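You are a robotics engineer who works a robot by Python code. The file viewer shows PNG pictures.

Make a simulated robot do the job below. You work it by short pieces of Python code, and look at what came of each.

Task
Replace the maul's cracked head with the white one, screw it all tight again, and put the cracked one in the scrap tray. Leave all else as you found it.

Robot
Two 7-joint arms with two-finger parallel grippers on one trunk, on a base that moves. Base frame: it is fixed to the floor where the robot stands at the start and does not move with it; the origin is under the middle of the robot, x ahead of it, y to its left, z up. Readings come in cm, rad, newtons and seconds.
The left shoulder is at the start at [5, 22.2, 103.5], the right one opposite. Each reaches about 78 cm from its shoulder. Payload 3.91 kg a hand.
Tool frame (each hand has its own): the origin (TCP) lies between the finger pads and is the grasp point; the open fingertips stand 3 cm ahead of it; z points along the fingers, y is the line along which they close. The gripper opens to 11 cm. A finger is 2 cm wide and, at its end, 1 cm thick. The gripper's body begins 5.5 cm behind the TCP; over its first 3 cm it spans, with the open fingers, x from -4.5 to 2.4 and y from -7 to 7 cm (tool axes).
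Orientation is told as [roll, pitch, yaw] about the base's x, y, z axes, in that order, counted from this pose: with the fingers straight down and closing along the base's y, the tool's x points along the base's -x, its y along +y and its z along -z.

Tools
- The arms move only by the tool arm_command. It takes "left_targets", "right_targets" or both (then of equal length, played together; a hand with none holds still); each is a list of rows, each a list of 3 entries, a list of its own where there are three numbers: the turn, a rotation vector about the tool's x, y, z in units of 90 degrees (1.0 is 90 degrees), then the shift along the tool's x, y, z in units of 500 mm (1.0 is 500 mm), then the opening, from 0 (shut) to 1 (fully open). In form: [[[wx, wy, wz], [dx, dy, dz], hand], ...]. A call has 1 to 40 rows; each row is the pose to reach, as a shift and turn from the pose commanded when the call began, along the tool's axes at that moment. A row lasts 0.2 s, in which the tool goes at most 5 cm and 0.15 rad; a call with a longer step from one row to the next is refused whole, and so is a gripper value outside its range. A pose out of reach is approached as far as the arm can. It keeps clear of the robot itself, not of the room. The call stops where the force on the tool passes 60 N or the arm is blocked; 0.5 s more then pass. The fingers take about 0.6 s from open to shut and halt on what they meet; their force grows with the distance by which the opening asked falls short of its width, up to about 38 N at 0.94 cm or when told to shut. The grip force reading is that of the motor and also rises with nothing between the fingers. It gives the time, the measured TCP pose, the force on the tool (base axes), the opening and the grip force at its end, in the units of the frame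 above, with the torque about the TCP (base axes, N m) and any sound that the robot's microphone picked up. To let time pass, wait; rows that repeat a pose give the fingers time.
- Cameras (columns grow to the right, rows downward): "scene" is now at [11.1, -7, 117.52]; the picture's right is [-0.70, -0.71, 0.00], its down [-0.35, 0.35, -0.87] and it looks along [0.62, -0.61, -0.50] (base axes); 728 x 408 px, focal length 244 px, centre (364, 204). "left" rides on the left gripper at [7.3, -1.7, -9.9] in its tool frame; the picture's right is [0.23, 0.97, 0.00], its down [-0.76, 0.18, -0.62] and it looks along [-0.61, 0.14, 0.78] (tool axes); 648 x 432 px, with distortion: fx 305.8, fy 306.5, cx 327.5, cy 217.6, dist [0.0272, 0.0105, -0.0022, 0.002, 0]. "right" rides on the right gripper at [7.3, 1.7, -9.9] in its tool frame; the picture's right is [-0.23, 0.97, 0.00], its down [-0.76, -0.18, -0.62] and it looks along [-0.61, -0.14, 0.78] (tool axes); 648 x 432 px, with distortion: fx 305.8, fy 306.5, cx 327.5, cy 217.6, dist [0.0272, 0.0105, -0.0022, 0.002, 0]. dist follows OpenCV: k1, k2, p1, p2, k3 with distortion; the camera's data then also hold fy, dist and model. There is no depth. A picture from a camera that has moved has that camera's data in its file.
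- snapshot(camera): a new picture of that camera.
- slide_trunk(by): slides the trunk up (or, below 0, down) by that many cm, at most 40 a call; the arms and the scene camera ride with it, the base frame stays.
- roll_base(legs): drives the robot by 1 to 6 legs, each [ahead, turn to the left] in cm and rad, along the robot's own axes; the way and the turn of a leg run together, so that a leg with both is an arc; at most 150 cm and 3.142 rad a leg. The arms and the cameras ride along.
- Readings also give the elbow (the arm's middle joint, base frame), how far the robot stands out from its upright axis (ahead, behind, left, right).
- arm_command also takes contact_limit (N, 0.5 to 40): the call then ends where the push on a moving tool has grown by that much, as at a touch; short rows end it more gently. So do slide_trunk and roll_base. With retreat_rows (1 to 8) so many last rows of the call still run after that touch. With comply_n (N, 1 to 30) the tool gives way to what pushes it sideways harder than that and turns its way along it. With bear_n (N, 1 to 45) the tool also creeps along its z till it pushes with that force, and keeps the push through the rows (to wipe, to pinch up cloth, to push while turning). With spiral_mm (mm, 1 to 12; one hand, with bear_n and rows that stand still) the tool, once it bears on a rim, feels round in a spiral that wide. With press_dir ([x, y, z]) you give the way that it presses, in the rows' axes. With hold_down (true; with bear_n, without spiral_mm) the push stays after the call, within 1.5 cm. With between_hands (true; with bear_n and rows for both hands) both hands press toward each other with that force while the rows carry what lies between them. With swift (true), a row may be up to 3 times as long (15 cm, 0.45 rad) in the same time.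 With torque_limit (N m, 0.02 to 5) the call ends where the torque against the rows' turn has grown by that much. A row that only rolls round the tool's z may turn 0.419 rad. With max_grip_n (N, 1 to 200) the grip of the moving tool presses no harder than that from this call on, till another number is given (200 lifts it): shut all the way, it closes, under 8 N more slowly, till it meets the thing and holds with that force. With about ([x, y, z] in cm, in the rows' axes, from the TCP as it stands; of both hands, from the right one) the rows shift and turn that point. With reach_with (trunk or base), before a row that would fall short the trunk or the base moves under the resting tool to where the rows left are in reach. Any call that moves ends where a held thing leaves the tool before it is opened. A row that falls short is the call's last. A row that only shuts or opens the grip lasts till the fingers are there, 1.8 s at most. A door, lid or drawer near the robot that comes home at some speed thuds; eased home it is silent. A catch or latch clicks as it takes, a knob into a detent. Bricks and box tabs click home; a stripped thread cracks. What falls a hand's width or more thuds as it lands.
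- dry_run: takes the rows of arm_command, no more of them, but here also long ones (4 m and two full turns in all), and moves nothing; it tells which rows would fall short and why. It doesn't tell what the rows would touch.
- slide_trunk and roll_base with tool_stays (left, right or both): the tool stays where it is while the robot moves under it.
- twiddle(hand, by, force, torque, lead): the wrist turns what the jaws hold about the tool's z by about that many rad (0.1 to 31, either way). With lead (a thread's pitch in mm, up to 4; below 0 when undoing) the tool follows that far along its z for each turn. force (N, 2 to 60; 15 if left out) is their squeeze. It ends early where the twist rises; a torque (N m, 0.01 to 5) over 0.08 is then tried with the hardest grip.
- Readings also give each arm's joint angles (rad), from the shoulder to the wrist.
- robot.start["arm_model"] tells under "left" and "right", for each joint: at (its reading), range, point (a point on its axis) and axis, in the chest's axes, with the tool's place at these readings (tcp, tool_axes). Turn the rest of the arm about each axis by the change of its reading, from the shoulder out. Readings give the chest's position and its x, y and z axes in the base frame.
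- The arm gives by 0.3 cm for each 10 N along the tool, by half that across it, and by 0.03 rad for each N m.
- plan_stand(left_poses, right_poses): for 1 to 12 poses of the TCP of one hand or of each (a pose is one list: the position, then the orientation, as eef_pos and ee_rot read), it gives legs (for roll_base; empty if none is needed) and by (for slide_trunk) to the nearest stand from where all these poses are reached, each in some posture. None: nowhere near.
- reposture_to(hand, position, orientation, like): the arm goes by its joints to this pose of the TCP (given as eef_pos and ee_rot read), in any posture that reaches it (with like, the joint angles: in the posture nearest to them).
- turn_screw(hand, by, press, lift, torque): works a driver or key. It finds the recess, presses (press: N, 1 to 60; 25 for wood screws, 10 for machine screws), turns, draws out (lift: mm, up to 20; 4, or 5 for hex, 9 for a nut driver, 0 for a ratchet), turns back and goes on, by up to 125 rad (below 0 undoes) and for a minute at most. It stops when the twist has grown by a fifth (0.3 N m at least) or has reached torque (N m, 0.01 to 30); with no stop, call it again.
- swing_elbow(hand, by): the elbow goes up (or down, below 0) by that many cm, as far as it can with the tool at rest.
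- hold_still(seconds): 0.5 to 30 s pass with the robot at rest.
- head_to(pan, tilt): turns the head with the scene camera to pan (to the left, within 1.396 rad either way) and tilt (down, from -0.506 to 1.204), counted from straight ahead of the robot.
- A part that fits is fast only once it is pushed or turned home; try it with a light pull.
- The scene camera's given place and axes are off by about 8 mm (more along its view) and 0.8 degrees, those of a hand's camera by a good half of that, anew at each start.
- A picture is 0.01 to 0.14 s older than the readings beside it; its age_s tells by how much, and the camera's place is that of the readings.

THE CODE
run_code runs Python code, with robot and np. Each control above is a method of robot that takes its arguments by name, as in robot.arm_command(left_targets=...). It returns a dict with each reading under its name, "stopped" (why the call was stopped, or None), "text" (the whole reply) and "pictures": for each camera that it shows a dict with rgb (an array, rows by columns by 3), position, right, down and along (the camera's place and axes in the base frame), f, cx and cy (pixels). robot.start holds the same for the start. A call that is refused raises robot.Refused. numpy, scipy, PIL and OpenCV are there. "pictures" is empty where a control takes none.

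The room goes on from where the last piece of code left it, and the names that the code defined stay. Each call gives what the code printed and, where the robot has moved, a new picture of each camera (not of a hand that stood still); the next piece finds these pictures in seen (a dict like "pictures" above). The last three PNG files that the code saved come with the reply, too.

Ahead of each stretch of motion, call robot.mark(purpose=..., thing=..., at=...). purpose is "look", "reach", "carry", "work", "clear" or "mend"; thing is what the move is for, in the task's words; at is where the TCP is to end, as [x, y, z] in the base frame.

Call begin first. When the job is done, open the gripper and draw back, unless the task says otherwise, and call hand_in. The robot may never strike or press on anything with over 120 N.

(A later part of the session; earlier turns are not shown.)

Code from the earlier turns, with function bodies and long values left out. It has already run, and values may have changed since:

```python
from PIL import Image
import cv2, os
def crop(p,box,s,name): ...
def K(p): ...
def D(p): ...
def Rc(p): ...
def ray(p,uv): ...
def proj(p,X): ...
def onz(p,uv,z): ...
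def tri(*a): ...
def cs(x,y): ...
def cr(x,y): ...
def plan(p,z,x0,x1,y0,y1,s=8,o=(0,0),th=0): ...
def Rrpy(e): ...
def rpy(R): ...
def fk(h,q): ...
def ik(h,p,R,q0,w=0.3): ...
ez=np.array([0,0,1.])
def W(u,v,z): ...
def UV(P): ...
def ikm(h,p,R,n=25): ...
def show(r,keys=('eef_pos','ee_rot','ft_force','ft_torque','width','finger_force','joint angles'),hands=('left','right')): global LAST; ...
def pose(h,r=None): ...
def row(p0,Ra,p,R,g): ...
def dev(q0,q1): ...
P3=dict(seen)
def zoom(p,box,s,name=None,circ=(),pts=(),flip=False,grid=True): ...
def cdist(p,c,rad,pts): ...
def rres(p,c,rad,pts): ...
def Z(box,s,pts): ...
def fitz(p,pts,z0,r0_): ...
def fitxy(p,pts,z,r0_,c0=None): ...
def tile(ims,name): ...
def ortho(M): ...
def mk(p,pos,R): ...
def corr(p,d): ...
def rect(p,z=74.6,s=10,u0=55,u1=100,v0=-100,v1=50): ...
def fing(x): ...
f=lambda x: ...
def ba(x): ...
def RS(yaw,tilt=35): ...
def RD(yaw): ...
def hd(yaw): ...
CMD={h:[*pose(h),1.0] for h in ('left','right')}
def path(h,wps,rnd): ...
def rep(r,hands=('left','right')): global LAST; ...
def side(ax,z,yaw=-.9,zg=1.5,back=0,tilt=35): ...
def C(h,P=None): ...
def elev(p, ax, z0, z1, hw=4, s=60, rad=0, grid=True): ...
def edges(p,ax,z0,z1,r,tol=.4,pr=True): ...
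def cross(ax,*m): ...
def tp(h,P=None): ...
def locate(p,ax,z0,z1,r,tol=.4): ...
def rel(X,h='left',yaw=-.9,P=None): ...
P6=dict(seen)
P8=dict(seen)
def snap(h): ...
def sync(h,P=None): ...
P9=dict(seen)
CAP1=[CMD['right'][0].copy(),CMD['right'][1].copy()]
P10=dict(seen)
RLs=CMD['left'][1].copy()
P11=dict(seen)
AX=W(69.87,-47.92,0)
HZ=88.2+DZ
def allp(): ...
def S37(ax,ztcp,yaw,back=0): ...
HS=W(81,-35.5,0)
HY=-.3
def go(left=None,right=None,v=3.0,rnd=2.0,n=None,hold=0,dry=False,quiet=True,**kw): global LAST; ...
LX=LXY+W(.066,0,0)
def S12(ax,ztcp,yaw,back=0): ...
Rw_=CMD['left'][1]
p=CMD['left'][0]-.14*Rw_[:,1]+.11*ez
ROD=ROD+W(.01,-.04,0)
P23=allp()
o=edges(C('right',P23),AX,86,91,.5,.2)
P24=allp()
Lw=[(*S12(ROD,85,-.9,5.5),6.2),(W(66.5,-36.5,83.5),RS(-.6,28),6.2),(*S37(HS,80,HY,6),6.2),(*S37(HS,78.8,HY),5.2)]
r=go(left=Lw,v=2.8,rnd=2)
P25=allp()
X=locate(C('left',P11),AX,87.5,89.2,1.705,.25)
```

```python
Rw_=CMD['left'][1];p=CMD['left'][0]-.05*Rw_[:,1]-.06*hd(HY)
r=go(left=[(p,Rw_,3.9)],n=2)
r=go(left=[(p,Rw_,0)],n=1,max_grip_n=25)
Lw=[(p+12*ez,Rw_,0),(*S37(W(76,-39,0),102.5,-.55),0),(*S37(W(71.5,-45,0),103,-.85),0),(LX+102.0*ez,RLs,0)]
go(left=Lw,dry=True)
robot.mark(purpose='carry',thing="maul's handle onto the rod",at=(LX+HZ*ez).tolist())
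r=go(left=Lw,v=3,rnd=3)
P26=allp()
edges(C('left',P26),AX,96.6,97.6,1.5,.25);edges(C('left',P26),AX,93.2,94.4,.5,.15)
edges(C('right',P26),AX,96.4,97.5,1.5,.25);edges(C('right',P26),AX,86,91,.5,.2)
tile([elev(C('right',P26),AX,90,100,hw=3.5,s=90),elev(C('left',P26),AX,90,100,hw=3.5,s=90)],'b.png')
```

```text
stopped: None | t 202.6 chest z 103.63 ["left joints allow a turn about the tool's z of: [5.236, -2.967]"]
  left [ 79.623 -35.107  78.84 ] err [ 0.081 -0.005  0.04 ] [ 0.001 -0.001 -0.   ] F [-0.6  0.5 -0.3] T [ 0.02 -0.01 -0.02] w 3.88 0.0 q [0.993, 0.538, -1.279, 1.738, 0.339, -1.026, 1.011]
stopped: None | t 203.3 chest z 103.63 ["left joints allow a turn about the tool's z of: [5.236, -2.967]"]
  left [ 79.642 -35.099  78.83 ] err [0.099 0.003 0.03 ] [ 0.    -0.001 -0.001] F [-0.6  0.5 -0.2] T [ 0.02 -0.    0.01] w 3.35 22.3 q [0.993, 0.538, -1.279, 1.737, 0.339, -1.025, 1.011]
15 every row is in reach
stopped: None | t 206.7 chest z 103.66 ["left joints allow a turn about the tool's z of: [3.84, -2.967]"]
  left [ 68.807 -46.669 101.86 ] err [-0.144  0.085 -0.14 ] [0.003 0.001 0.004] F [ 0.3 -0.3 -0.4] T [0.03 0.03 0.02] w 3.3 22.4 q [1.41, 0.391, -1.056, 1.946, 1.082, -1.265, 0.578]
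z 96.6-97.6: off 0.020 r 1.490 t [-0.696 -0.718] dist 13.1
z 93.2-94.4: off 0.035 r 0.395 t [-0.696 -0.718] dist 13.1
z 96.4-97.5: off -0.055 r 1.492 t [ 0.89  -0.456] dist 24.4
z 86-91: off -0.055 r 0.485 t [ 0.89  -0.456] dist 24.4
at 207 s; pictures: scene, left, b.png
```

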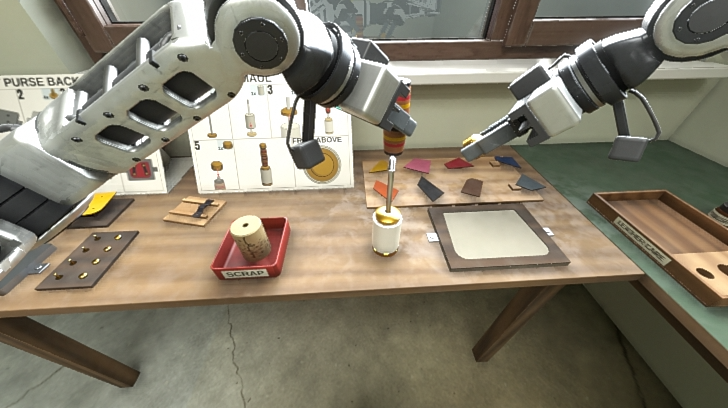

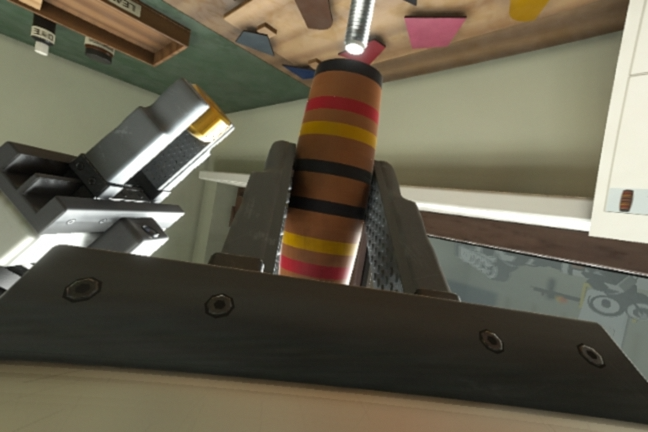

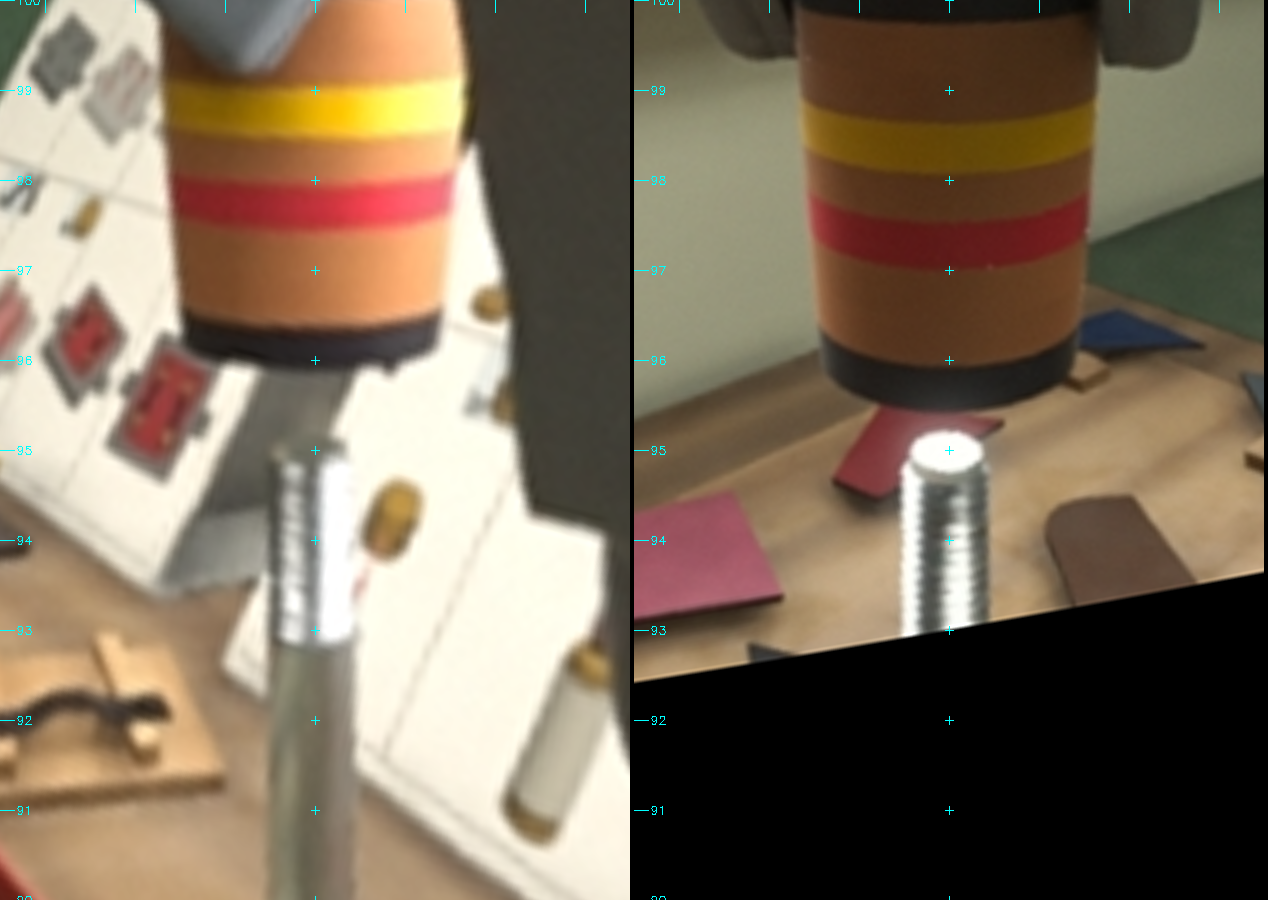

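```python
LX2=LX+W(.025,.05,0)
r=go(left=[(LX2+101.4*ez,RLs,0),(LX2+99.6*ez,RLs,0)],v=.2,rnd=.1,contact_limit=2.5)
P27=allp()
o=edges(C('right',P27),AX,86,91,.5,.2)
if not r['stopped'] and abs(o[0]+.05)<.15:
    r=go(left=[(LX2+90.3*ez,RLs,0)],v=1,contact_limit=3.5)
    if not r['stopped']:
        r=go(left=[(LX2+88.6*ez,RLs,0)],v=.12,contact_limit=7)
P28=allp()
tile([elev(C('right',P28),AX,79,97,hw=3.5,s=55),elev(C('right',P11),AX,79,97,hw=3.5,s=55),elev(C('left',P28),AX,79,91,hw=3.5,s=55)],'b.png')
```

```text
stopped: None | t 209.9 chest z 103.66 ["left joints allow a turn about the tool's z of: [6.283, -3.142]"]
  left [ 68.906 -46.669  99.57 ] err [-0.07   0.035 -0.03 ] [0.003 0.001 0.004] F [-0.3 -0.7 -0.6] T [-0.    0.05  0.01] w 3.3 22.3 q [1.36, 0.407, -1.082, 1.969, 1.033, -1.232, 0.579]
z 86-91: off -0.050 r 0.490 t [ 0.89  -0.456] dist 24.4
stopped: None | t 214.1 chest z 103.6 ["left joints allow a turn about the tool's z of: [5.76, -3.142]"]
  left [ 68.884 -46.744  90.3  ] err [-0.092 -0.04   0.   ] [-0.001 -0.002  0.006] F [-0.6 -0.2 -0.4] T [ 0.02 -0.   -0.02] w 3.3 22.1 q [1.175, 0.454, -1.204, 2.0, 0.824, -1.079, 0.592]
stopped: stopped in row 14 (left hand): the force on the tool changed by as much as was asked; the commanded pose now lies on the row's line, as far along as the tool got | t 217.5 chest z 103.6 ["left joints allow a turn about the tool's z of: [5.76, -3.142]", "stopped in row 14 (left hand): the force on the tool changed by as much as was asked; the commanded pose now lies on the row's line, as far along as the tool got"]
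  left [ 68.881 -46.811  89.37 ] err [-0.095 -0.107 -0.001] [-0.001 -0.002  0.005] F [-0.1 -0.2  1.3] T [-0.03 -0.05  0.05] w 3.3 22.4 q [1.15, 0.457, -1.213, 1.997, 0.801, -1.063, 0.59]
at 217 s; pictures: scene, left, b.png
```

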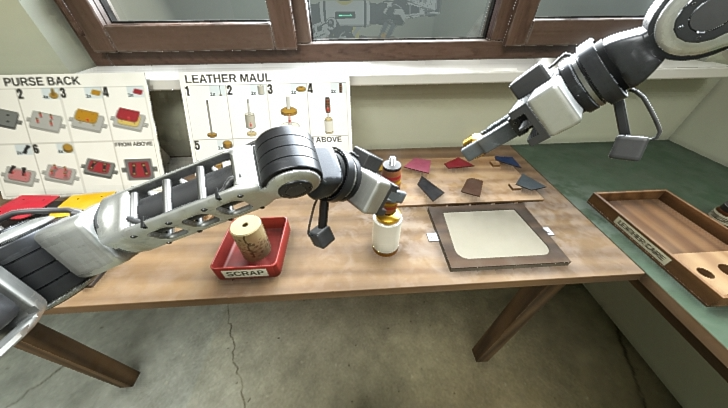

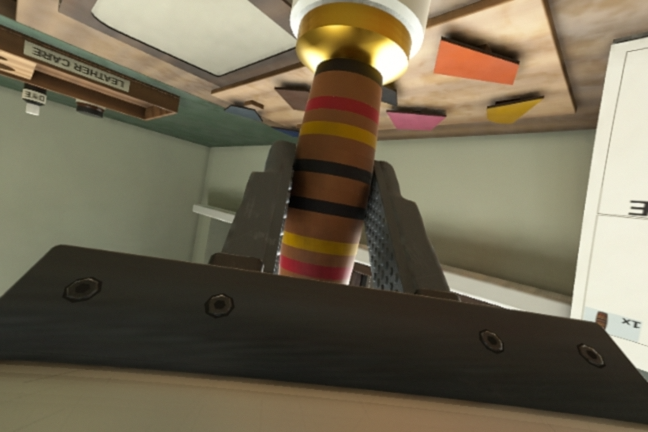

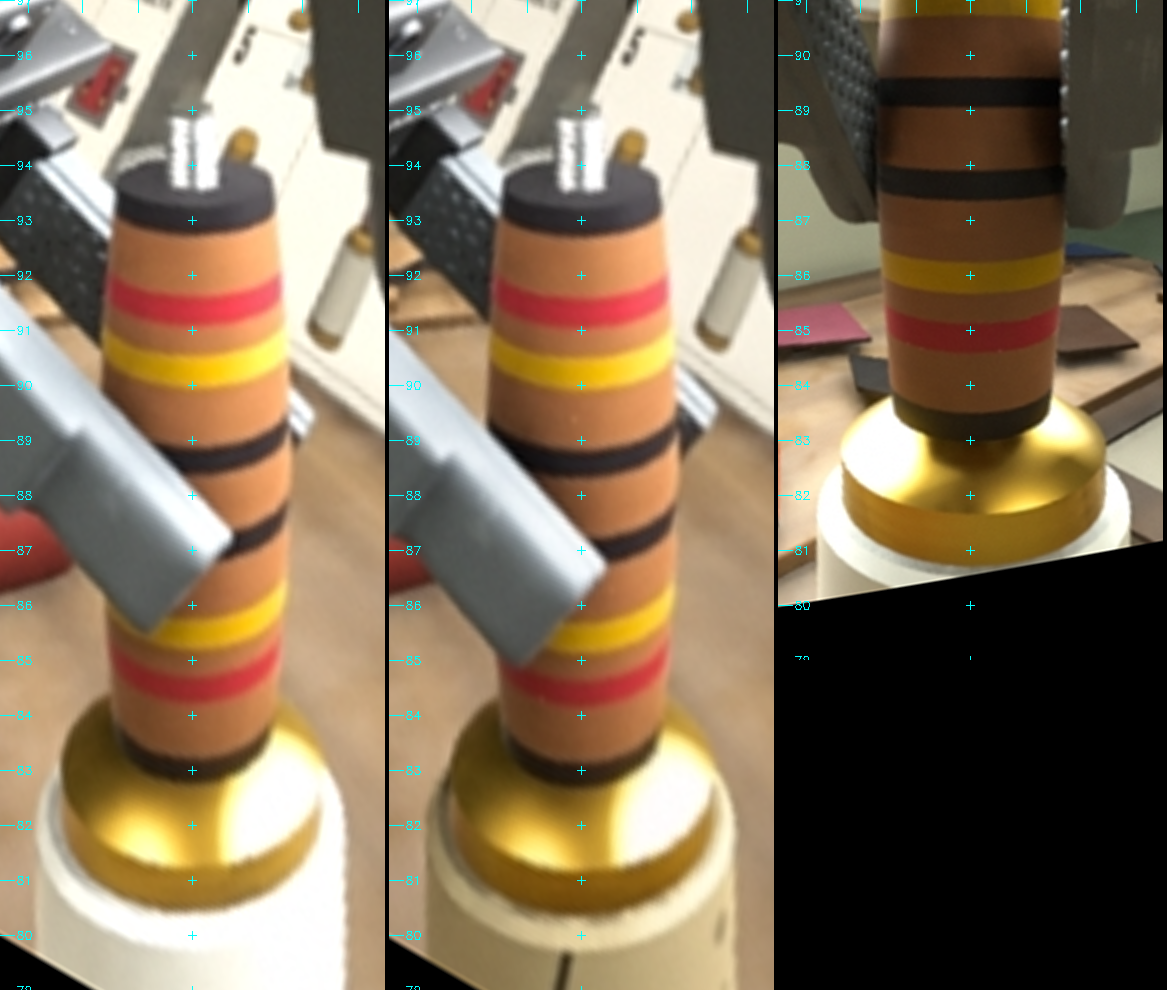

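```python
Rw=[(W(69,-55,101),RS(2.35,75),0),(CAP1[0]+2.5*ez+W(.03,0,0),CAP1[1],0)]
go(right=Rw,v=4.4,dry=True)
robot.mark(purpose='reach',thing="maul's foot and white head",at=(LX+75.9*ez).tolist())
r=go(left=[(*CMD['left'][:2],6.2)],n=2)
robot.mark(purpose='carry',thing="maul's screw cap",at=CAP1[0].tolist())
r=go(left=[(LX+86.5*ez,RLs,7.2),(LX+76.6*ez,RLs,6.8)],right=Rw,v=4.4)
P29=allp()
X=locate(C('left',P29),AX,74.5,77,2.78,.3);print(UV(X),rel(X,P=P29))
p,R=tp('left',P29);print('corner z',(p+R@[.97,0,2.99])[2])
tile([zoom(C('right',P),(290,90,375,235),7) for P in (P10,P29)],'a.png')
tile([zoom(C('scene',P),(365,115,420,190),10) for P in (P10,P29)],'b.png')
```

```text
25 every row is in reach
stopped: None | t 218.2 chest z 103.6 ["left joints allow a turn about the tool's z of: [5.76, -3.142]"]
  left [ 68.912 -46.809  89.36 ] err [-0.063 -0.104 -0.011] [-0.001 -0.002  0.005] F [-0.3 -0.   0.2] T [-0.02 -0.02  0.01] w 6.23 0.0 q [1.15, 0.457, -1.213, 1.997, 0.803, -1.063, 0.588]
stopped: None | t 223.6 chest z 103.62 ["left joints allow a turn about the tool's z of: [5.411, -2.793]", "right joints allow a turn about the tool's z of: [6.109, -0.175]"]
  left [ 68.963 -46.775  76.62 ] err [ 0.012 -0.021  0.02 ] [-0.001 -0.002  0.005] F [-0.5  0.3 -1. ] T [-0.02  0.02 -0.01] w 7.03 0.2 q [0.895, 0.459, -1.326, 1.854, 0.536, -0.812, 0.559]
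  right [ 69.643 -47.699 100.21 ] err [-0.182  0.083 -0.097] [-0.002  0.002  0.002] F [-0.4 -0.2 -1.4] T [-0.   -0.04 -0.02] w 3.27 37.3 q [1.843, 0.344, -1.442, 1.408, 1.798, -1.831, -2.702]
z 74.5-77: off 0.043 r 2.791 t [-0.693 -0.721] dist 13.2
[ 69.803 -47.915   0.   ] [ 1.435 -0.044]
corner z 73.91898900178424
at 224 s; pictures: scene, right, left, a.png, b.png
```

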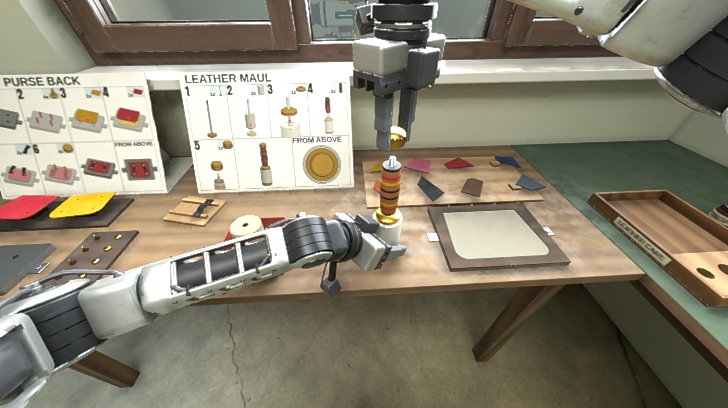

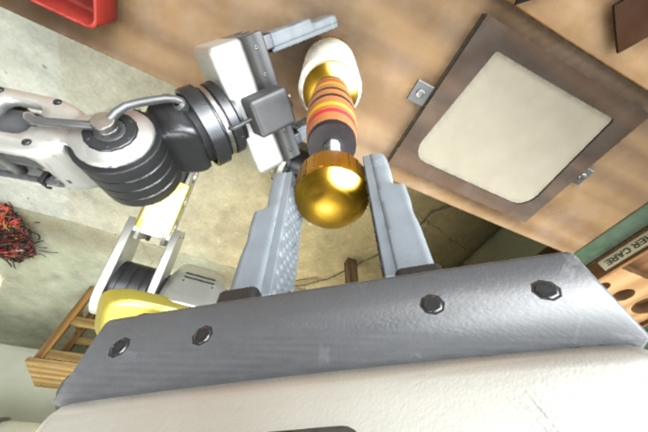

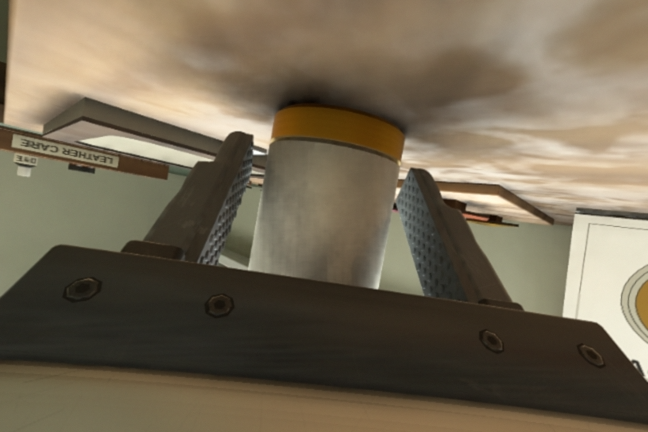

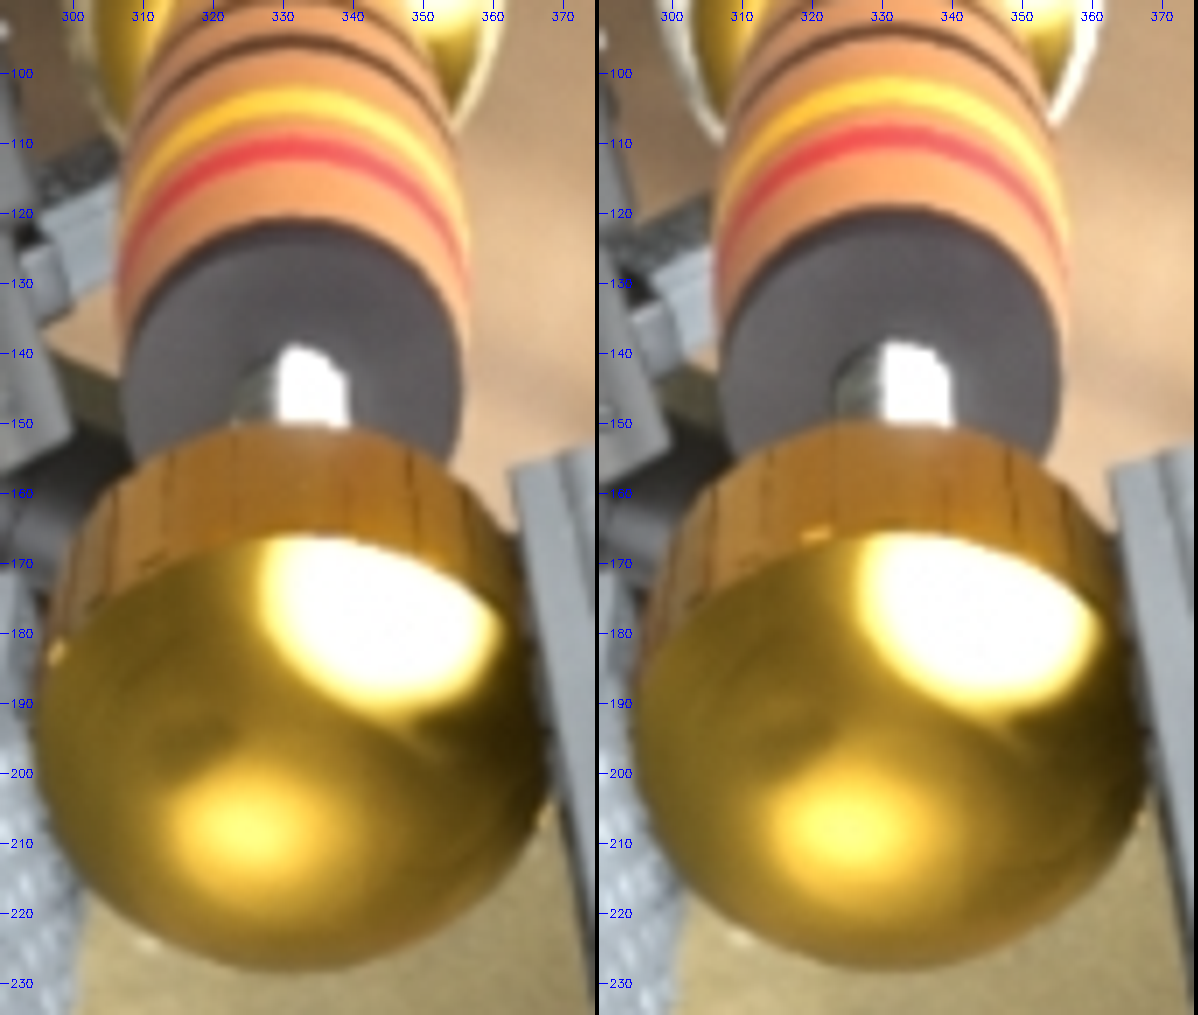

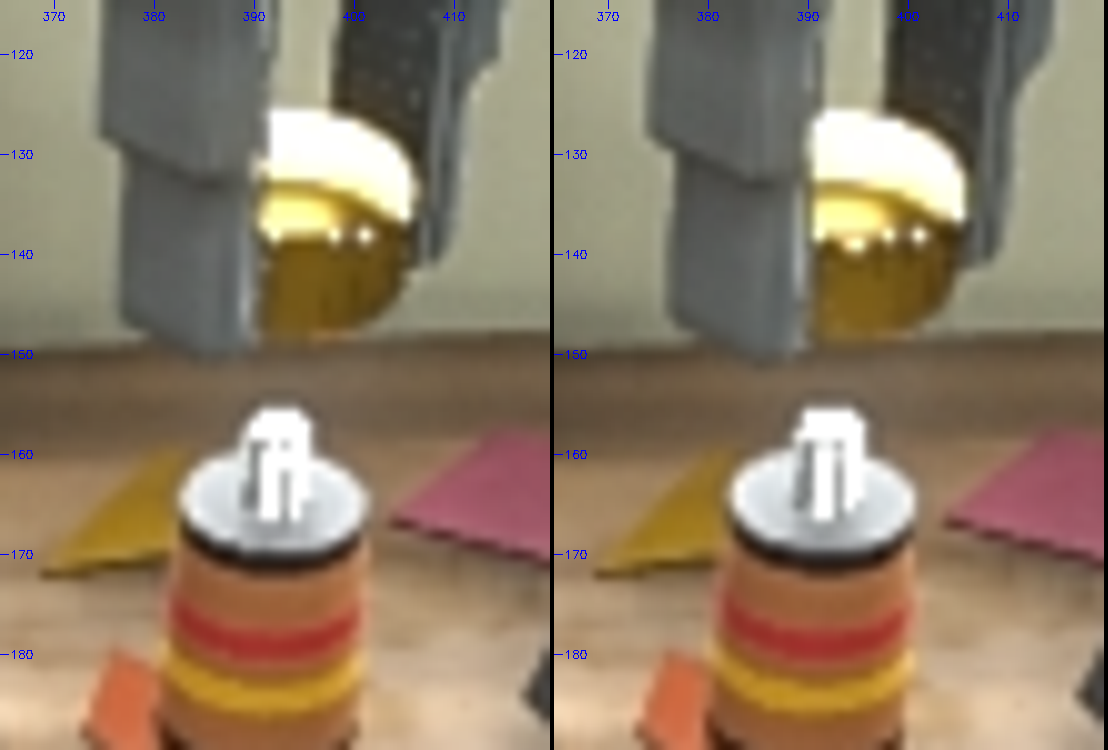

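```python
p=LX+75.95*ez-.04*RLs[:,1]
robot.mark(purpose='reach',thing="maul's foot and white head",at=p.tolist())
r=go(left=[(p,RLs,5.9)],n=2,contact_limit=6)
r=go(left=[(*CMD['left'][:2],0)],n=1,max_grip_n=200)
P30=allp()
tile([zoom(C('right',P),(290,90,375,235),7) for P in (P10,P30)],'a.png')
g=lambda P:cv2.cvtColor(P['right']['rgb'][95:150,303:360],cv2.COLOR_RGB2GRAY).astype(np.float32)
_,M=cv2.findTransformECC(g(P29),g(P30),np.eye(2,3,dtype=np.float32),cv2.MOTION_TRANSLATION);print(M[:,2])
Rr=CMD['right'][1]
CX=(CMD['right'][0]+(.06-M[1,2]*.06)*Rr[:,0]+(.03+M[0,2]*.06)*Rr[:,1])*[1,1,0]
if np.abs(M[:,2]).max()<2.5:
    robot.mark(purpose='carry',thing="maul's screw cap onto the thread",at=(CX+97.6*ez).tolist())
    r=go(right=[(CX+98.9*ez,Rr,0)],n=2)
    r=go(right=[(CX+97.0*ez,Rr,0)],v=.12,contact_limit=4,quiet=False)
    P31=allp()
    tile([zoom(C('scene',P),(365,125,420,190),7) for P in (P8,P9,P31)],'b.png')
```

```text
stopped: None | t 224.4 chest z 103.62 ["left joints allow a turn about the tool's z of: [5.411, -2.793]"]
  left [ 68.875 -46.65   75.88 ] err [-0.044  0.129 -0.07 ] [-0.004  0.     0.001] F [-0.5 -0.3  0.1] T [-0.01 -0.04  0.01] w 5.91 0.1 q [0.883, 0.459, -1.33, 1.845, 0.522, -0.801, 0.559]
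stopped: None | t 225.1 chest z 103.62 ["left joints allow a turn about the tool's z of: [5.411, -2.793]"]
  left [ 68.903 -46.638  75.86 ] err [-0.017  0.141 -0.09 ] [ 0.001 -0.003  0.002] F [-0.6  0.4 -1.1] T [-0.    0.03  0.02] w 5.5 37.7 q [0.883, 0.459, -1.33, 1.845, 0.522, -0.801, 0.557]
[0.232 0.596]
stopped: None | t 225.9 chest z 103.57 ["right joints allow a turn about the tool's z of: [6.109, -0.175]"]
  right [ 69.821 -47.73   98.86 ] err [-0.051  0.071 -0.04 ] [-0.002  0.002  0.001] F [ 0.4 -0.2 -1.7] T [-0.    0.01  0.02] w 3.27 36.8 q [1.834, 0.356, -1.473, 1.433, 1.796, -1.794, -2.695]
stopped: stopped in row 18 (right hand): the force on the tool changed by as much as was asked; the commanded pose now lies on the row's line, as far along as the tool got | t 229.9 chest z 103.56 ["right joints allow a turn about the tool's z of: [6.109, -0.175]", "stopped in row 18 (right hand): the force on the tool changed by as much as was asked; the commanded pose now lies on the row's line, as far along as the tool got"]
  left [ 68.907 -46.647  75.86 ] err [-0.013  0.132 -0.09 ] [ 0.002 -0.002  0.001] F [-0.6  0.2  0.1] T [ 0.1  -0.    0.01] w 5.5 38.4 q [0.885, 0.457, -1.33, 1.845, 0.524, -0.803, 0.557]
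  right [ 69.748 -47.861  97.22 ] err [-0.124 -0.06   0.001] [-0.002  0.002  0.001] F [-0.3 -0.9  0. ] T [-0.   -0.02  0.01] w 3.27 37.3 q [1.805, 0.367, -1.48, 1.461, 1.775, -1.77, -2.686]
at 230 s; pictures: scene, right, left, a.png, b.png
```

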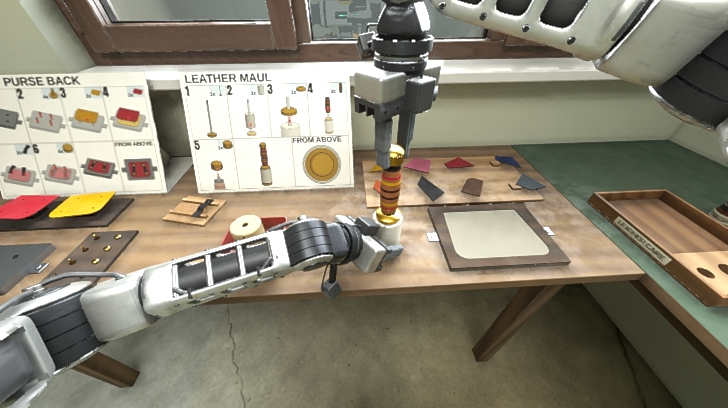

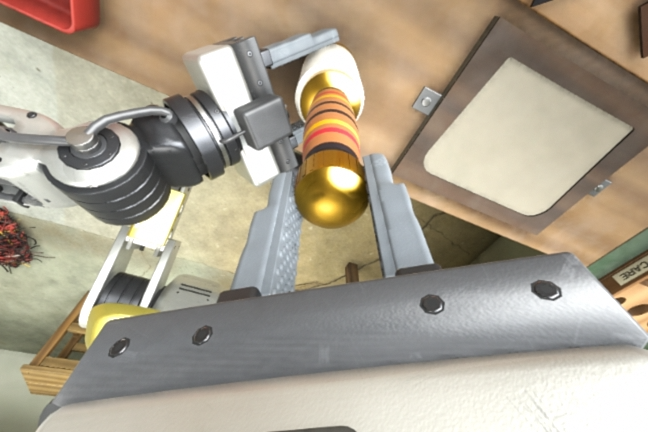

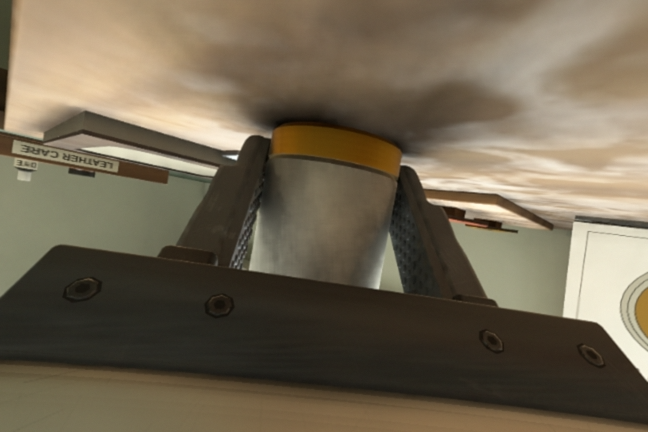

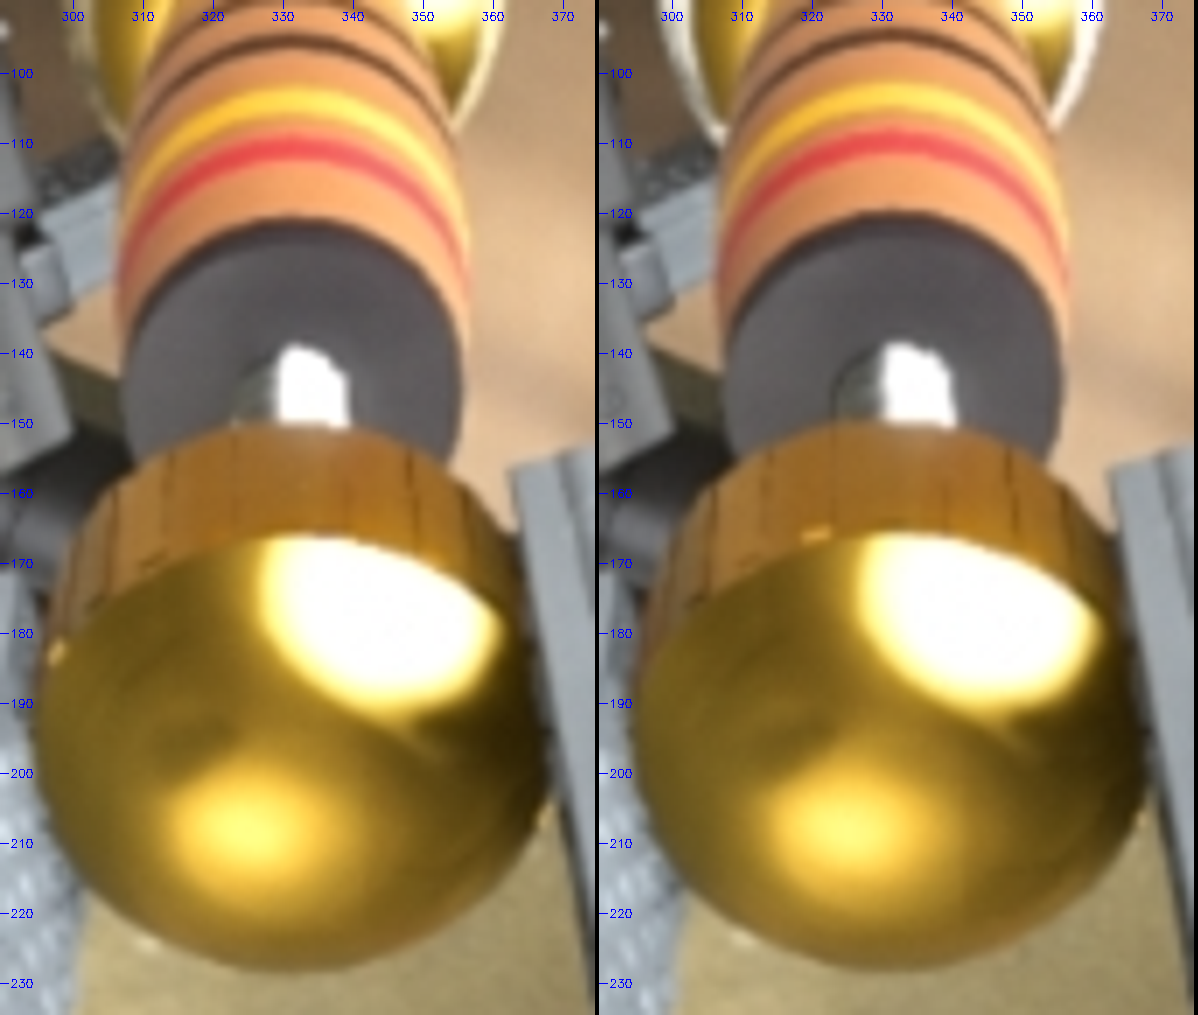

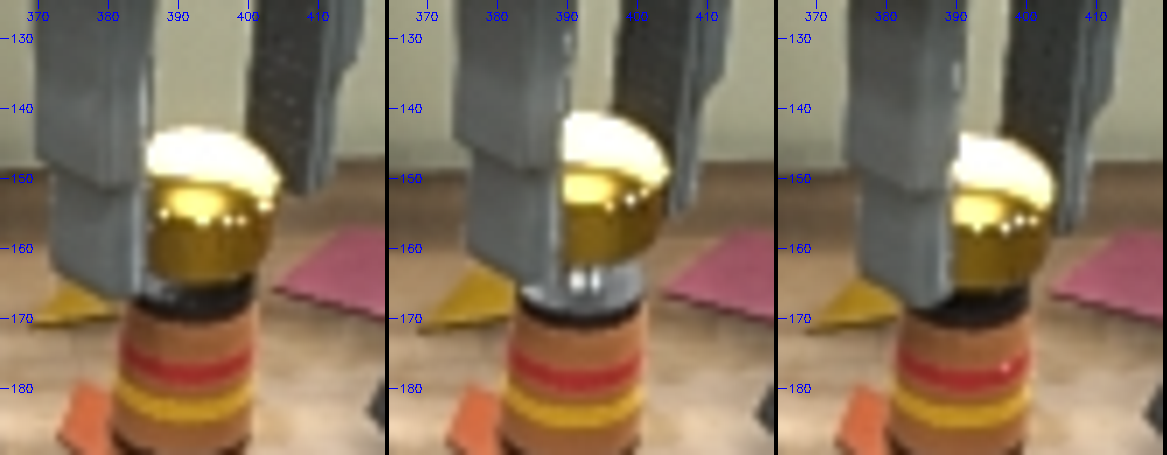

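```python
robot.mark(purpose='work',thing="maul's screw cap",at=(CX+96.6*ez).tolist())
rows=[[[0,0,a/(np.pi/2)],[0,0,0],0] for a in np.linspace(0,np.pi,12)[1:]]
r=robot.arm_command(right_targets=rows,bear_n=4,torque_limit=.4);rep(r)
if not r['stopped']:
    r=robot.twiddle(hand='right',by=31,force=18,torque=1.0,lead=1.5);rep(r)
P32=allp()
tile([elev(C('scene',P),AX,86,100,hw=3,s=60,rad=1.68) for P in (P6,P31,P32)],'a.png')
```

```text
stopped: None | t 232.6 chest z 103.56 ["right joints allow a turn about the tool's z of: [2.618, -3.316]"]
  left [ 68.903 -46.638  75.86 ] err [-0.017  0.141 -0.09 ] [ 0.002 -0.002  0.   ] F [ 1.2 -0.2  0.3] T [ 0.09  0.01 -0.02] w 5.5 37.9 q [0.887, 0.459, -1.33, 1.845, 0.525, -0.801, 0.555]
  right [ 69.746 -47.807  97.17 ] err [-0.126 -0.006 -0.049] [-0.008 -0.001 -3.137] F [ 1.5 -0.7 -0.1] T [-0.   -0.02 -0.01] w 3.27 37.3 q [1.85, 0.372, -1.548, 1.464, 1.819, -1.721, 0.443]
stopped: it turns too hard, or the strokes slip, at about 0.68 N m | t 289.6 chest z 103.57 ['fingers rolled: 22.235', 'strokes: 10', 'stopped: it turns too hard, or the strokes slip, at about 0.68 N m']
  left [ 68.891 -46.61   75.86 ] err [-0.029  0.169 -0.09 ] [-0.    -0.002  0.003] F [-1.2  0.6  0.7] T [0.04 0.04 0.07] w 5.5 38.6 q [0.885, 0.459, -1.33, 1.847, 0.522, -0.805, 0.557]
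  right [ 69.742 -47.874  96.85 ] err [-0.129 -0.073 -0.369] [0.021 0.009 2.709] F [ 0.2  0.3 -0.1] T [ 0.   -0.01 -0.02] w 5.06 0.1 q [1.534, 0.295, -1.103, 1.463, 1.489, -2.028, 0.906]
at 290 s; pictures: scene, right, a.png
```

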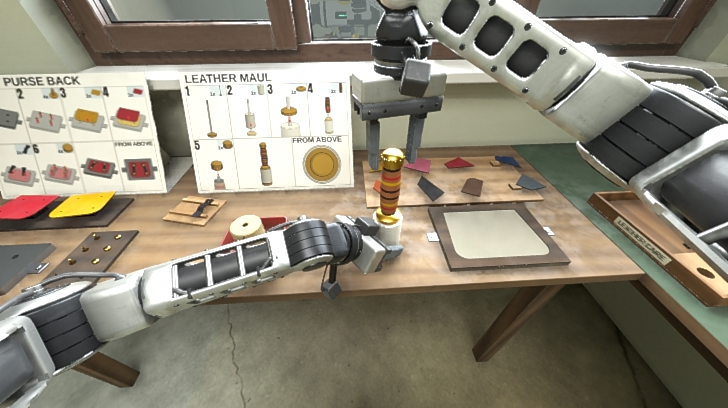

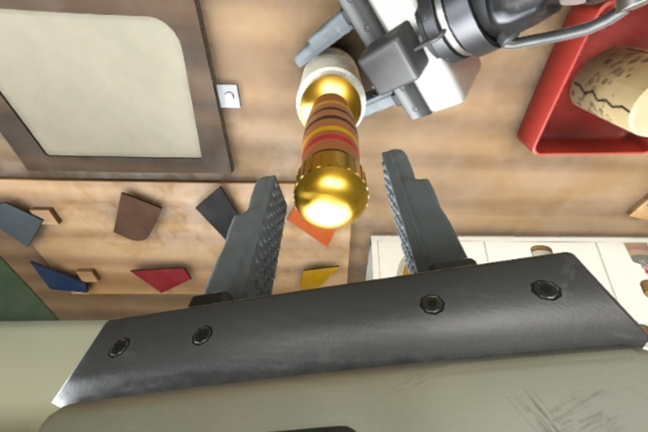

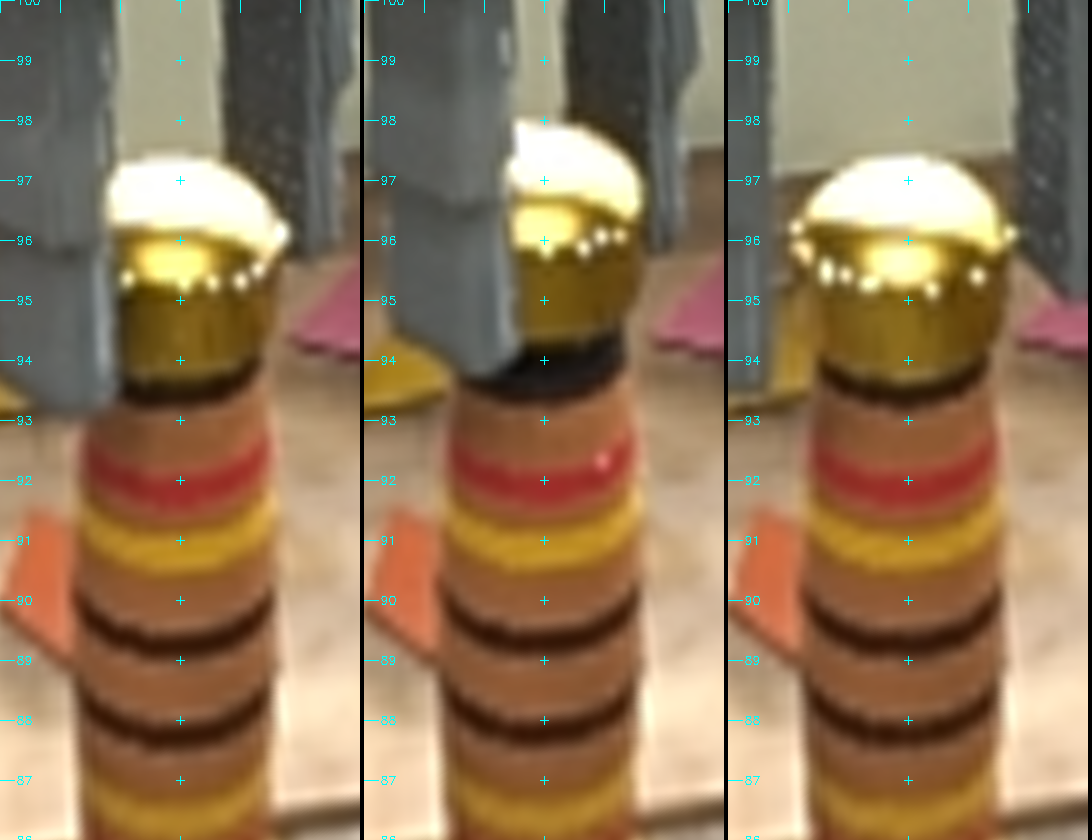

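```python
sync('right',P32)
Rw=[(CMD['right'][0]+5*ez,RS(.24,86),5.6),(W(64,-58,104),RS(.3,70),8)]
go(right=Rw,dry=True)
robot.mark(purpose='clear',thing="maul's screw cap",at=Rw[-1][0].tolist())
r=go(right=Rw,v=2.5,rnd=1.5)
Lw=[(LX+78.5*ez-6.5*hd(-.9),RLs,8),(W(60,-34,88),RS(-.9,37),8)]
robot.mark(purpose='clear',thing="maul",at=Lw[-1][0].tolist())
r=go(left=[(*CMD['left'][:2],7.4)],n=3)
r=go(left=Lw,v=2.5,rnd=1.5,quiet=False)
P33=allp()
tile([zoom(P['scene'],(190,135,450,295),3,grid=False) for P in (P3,P33)],'a.png')
Image.fromarray(cv2.absdiff(P3['scene']['rgb'],P33['scene']['rgb'])).save('b.png')
tile([elev(C(h,P33),AX,71,98,hw=4,s=36) for h in ('left','right','scene')],'c.png')
```

```text
8 every row is in reach
stopped: None | t 291.9 chest z 103.56 ["right joints allow a turn about the tool's z of: [2.094, -3.84]"]
  right [ 63.837 -57.885 103.87 ] err [-0.163  0.115 -0.13 ] [-0.005 -0.     0.   ] F [ 0.7  0.2 -0.5] T [-0.02 -0.01 -0.03] w 8.11 0.2 q [1.88, 0.846, -1.272, 2.004, 1.714, -1.74, 0.894]
stopped: None | t 292.7 chest z 103.56 ["left joints allow a turn about the tool's z of: [5.411, -2.793]"]
  left [ 68.899 -46.629  75.89 ] err [-0.021  0.15  -0.06 ] [-0.    -0.001 -0.   ] F [0.8 0.1 0.7] T [ 0.   -0.01 -0.01] w 7.35 0.0 q [0.887, 0.459, -1.33, 1.847, 0.527, -0.805, 0.555]
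stopped: None | t 295.4 chest z 103.55 ["left joints allow a turn about the tool's z of: [4.712, -3.316]"]
  left [ 59.819 -34.008  87.96 ] err [-0.181 -0.008 -0.04 ] [-0.    -0.003  0.001] F [-0.2 -0.5 -0.4] T [-0.03  0.03 -0.02] w 8.08 0.0 q [1.007, 1.023, -1.162, 2.482, 0.848, -0.932, 0.602]
  right [ 63.851 -57.89  103.88 ] err [-0.149  0.11  -0.12 ] [-0.005 -0.    -0.002] F [ 0.5 -0.1 -0.5] T [-0.05 -0.02 -0.02] w 8.11 0.1 q [1.88, 0.845, -1.272, 2.002, 1.714, -1.74, 0.894]
at 295 s; pictures: scene, right, left, a.png, b.png, c.png
```

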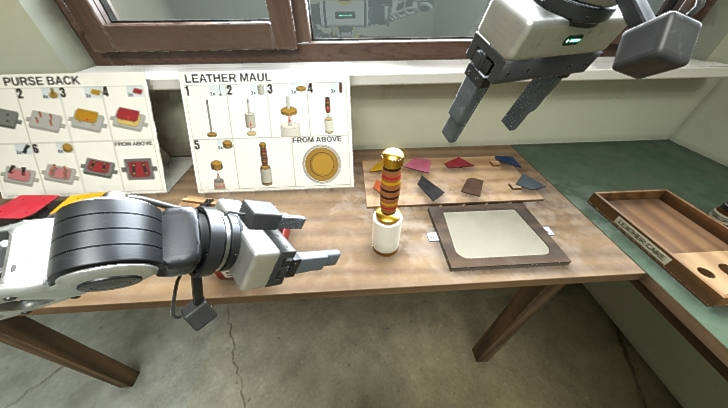

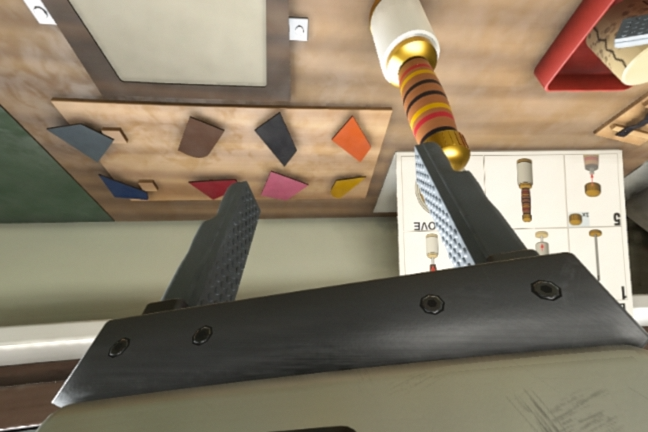

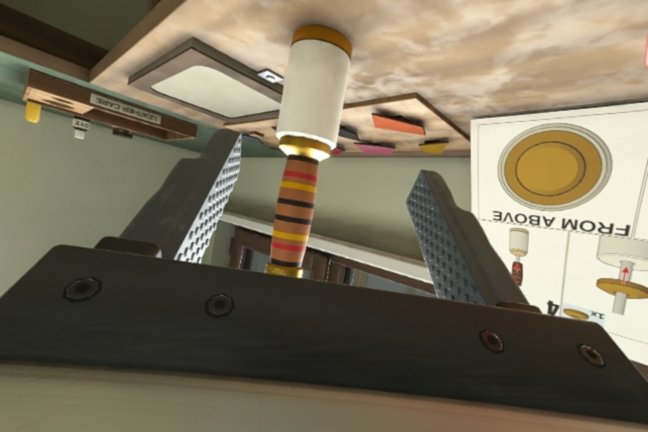

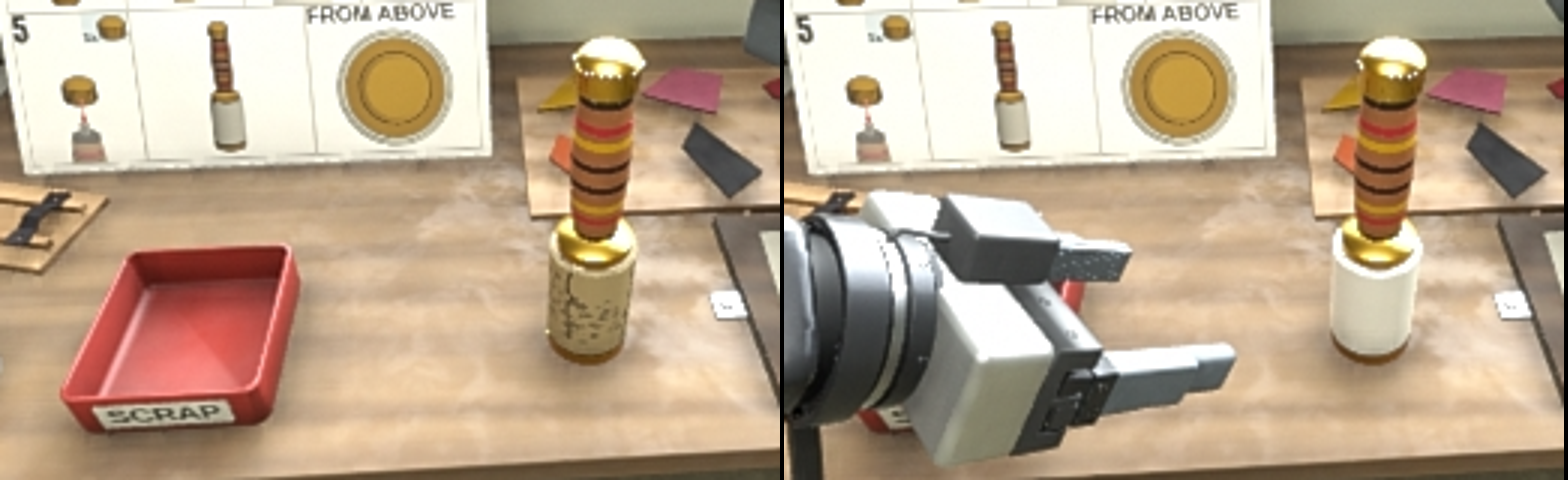

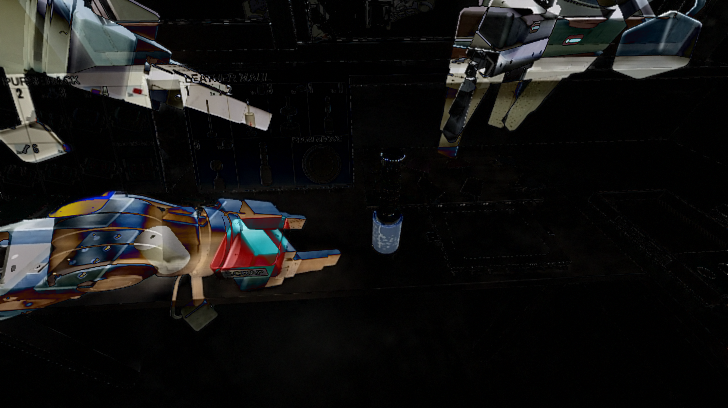

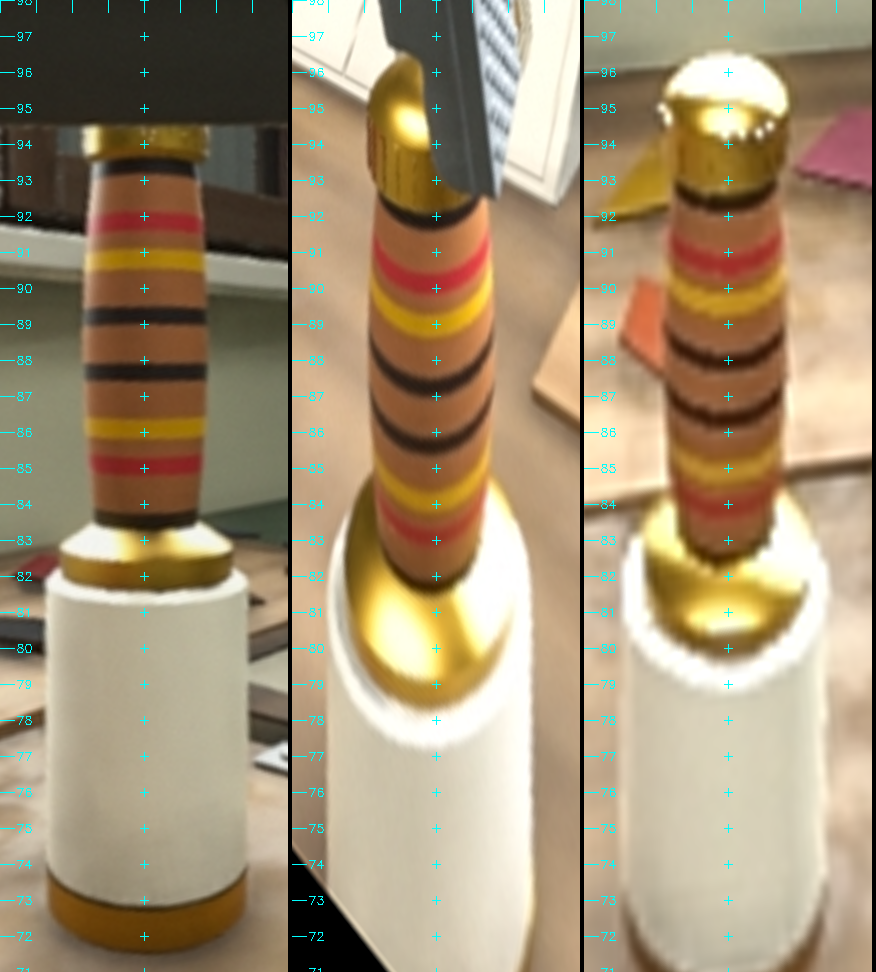

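Request:
hand_in()

```text
Handed in.
```

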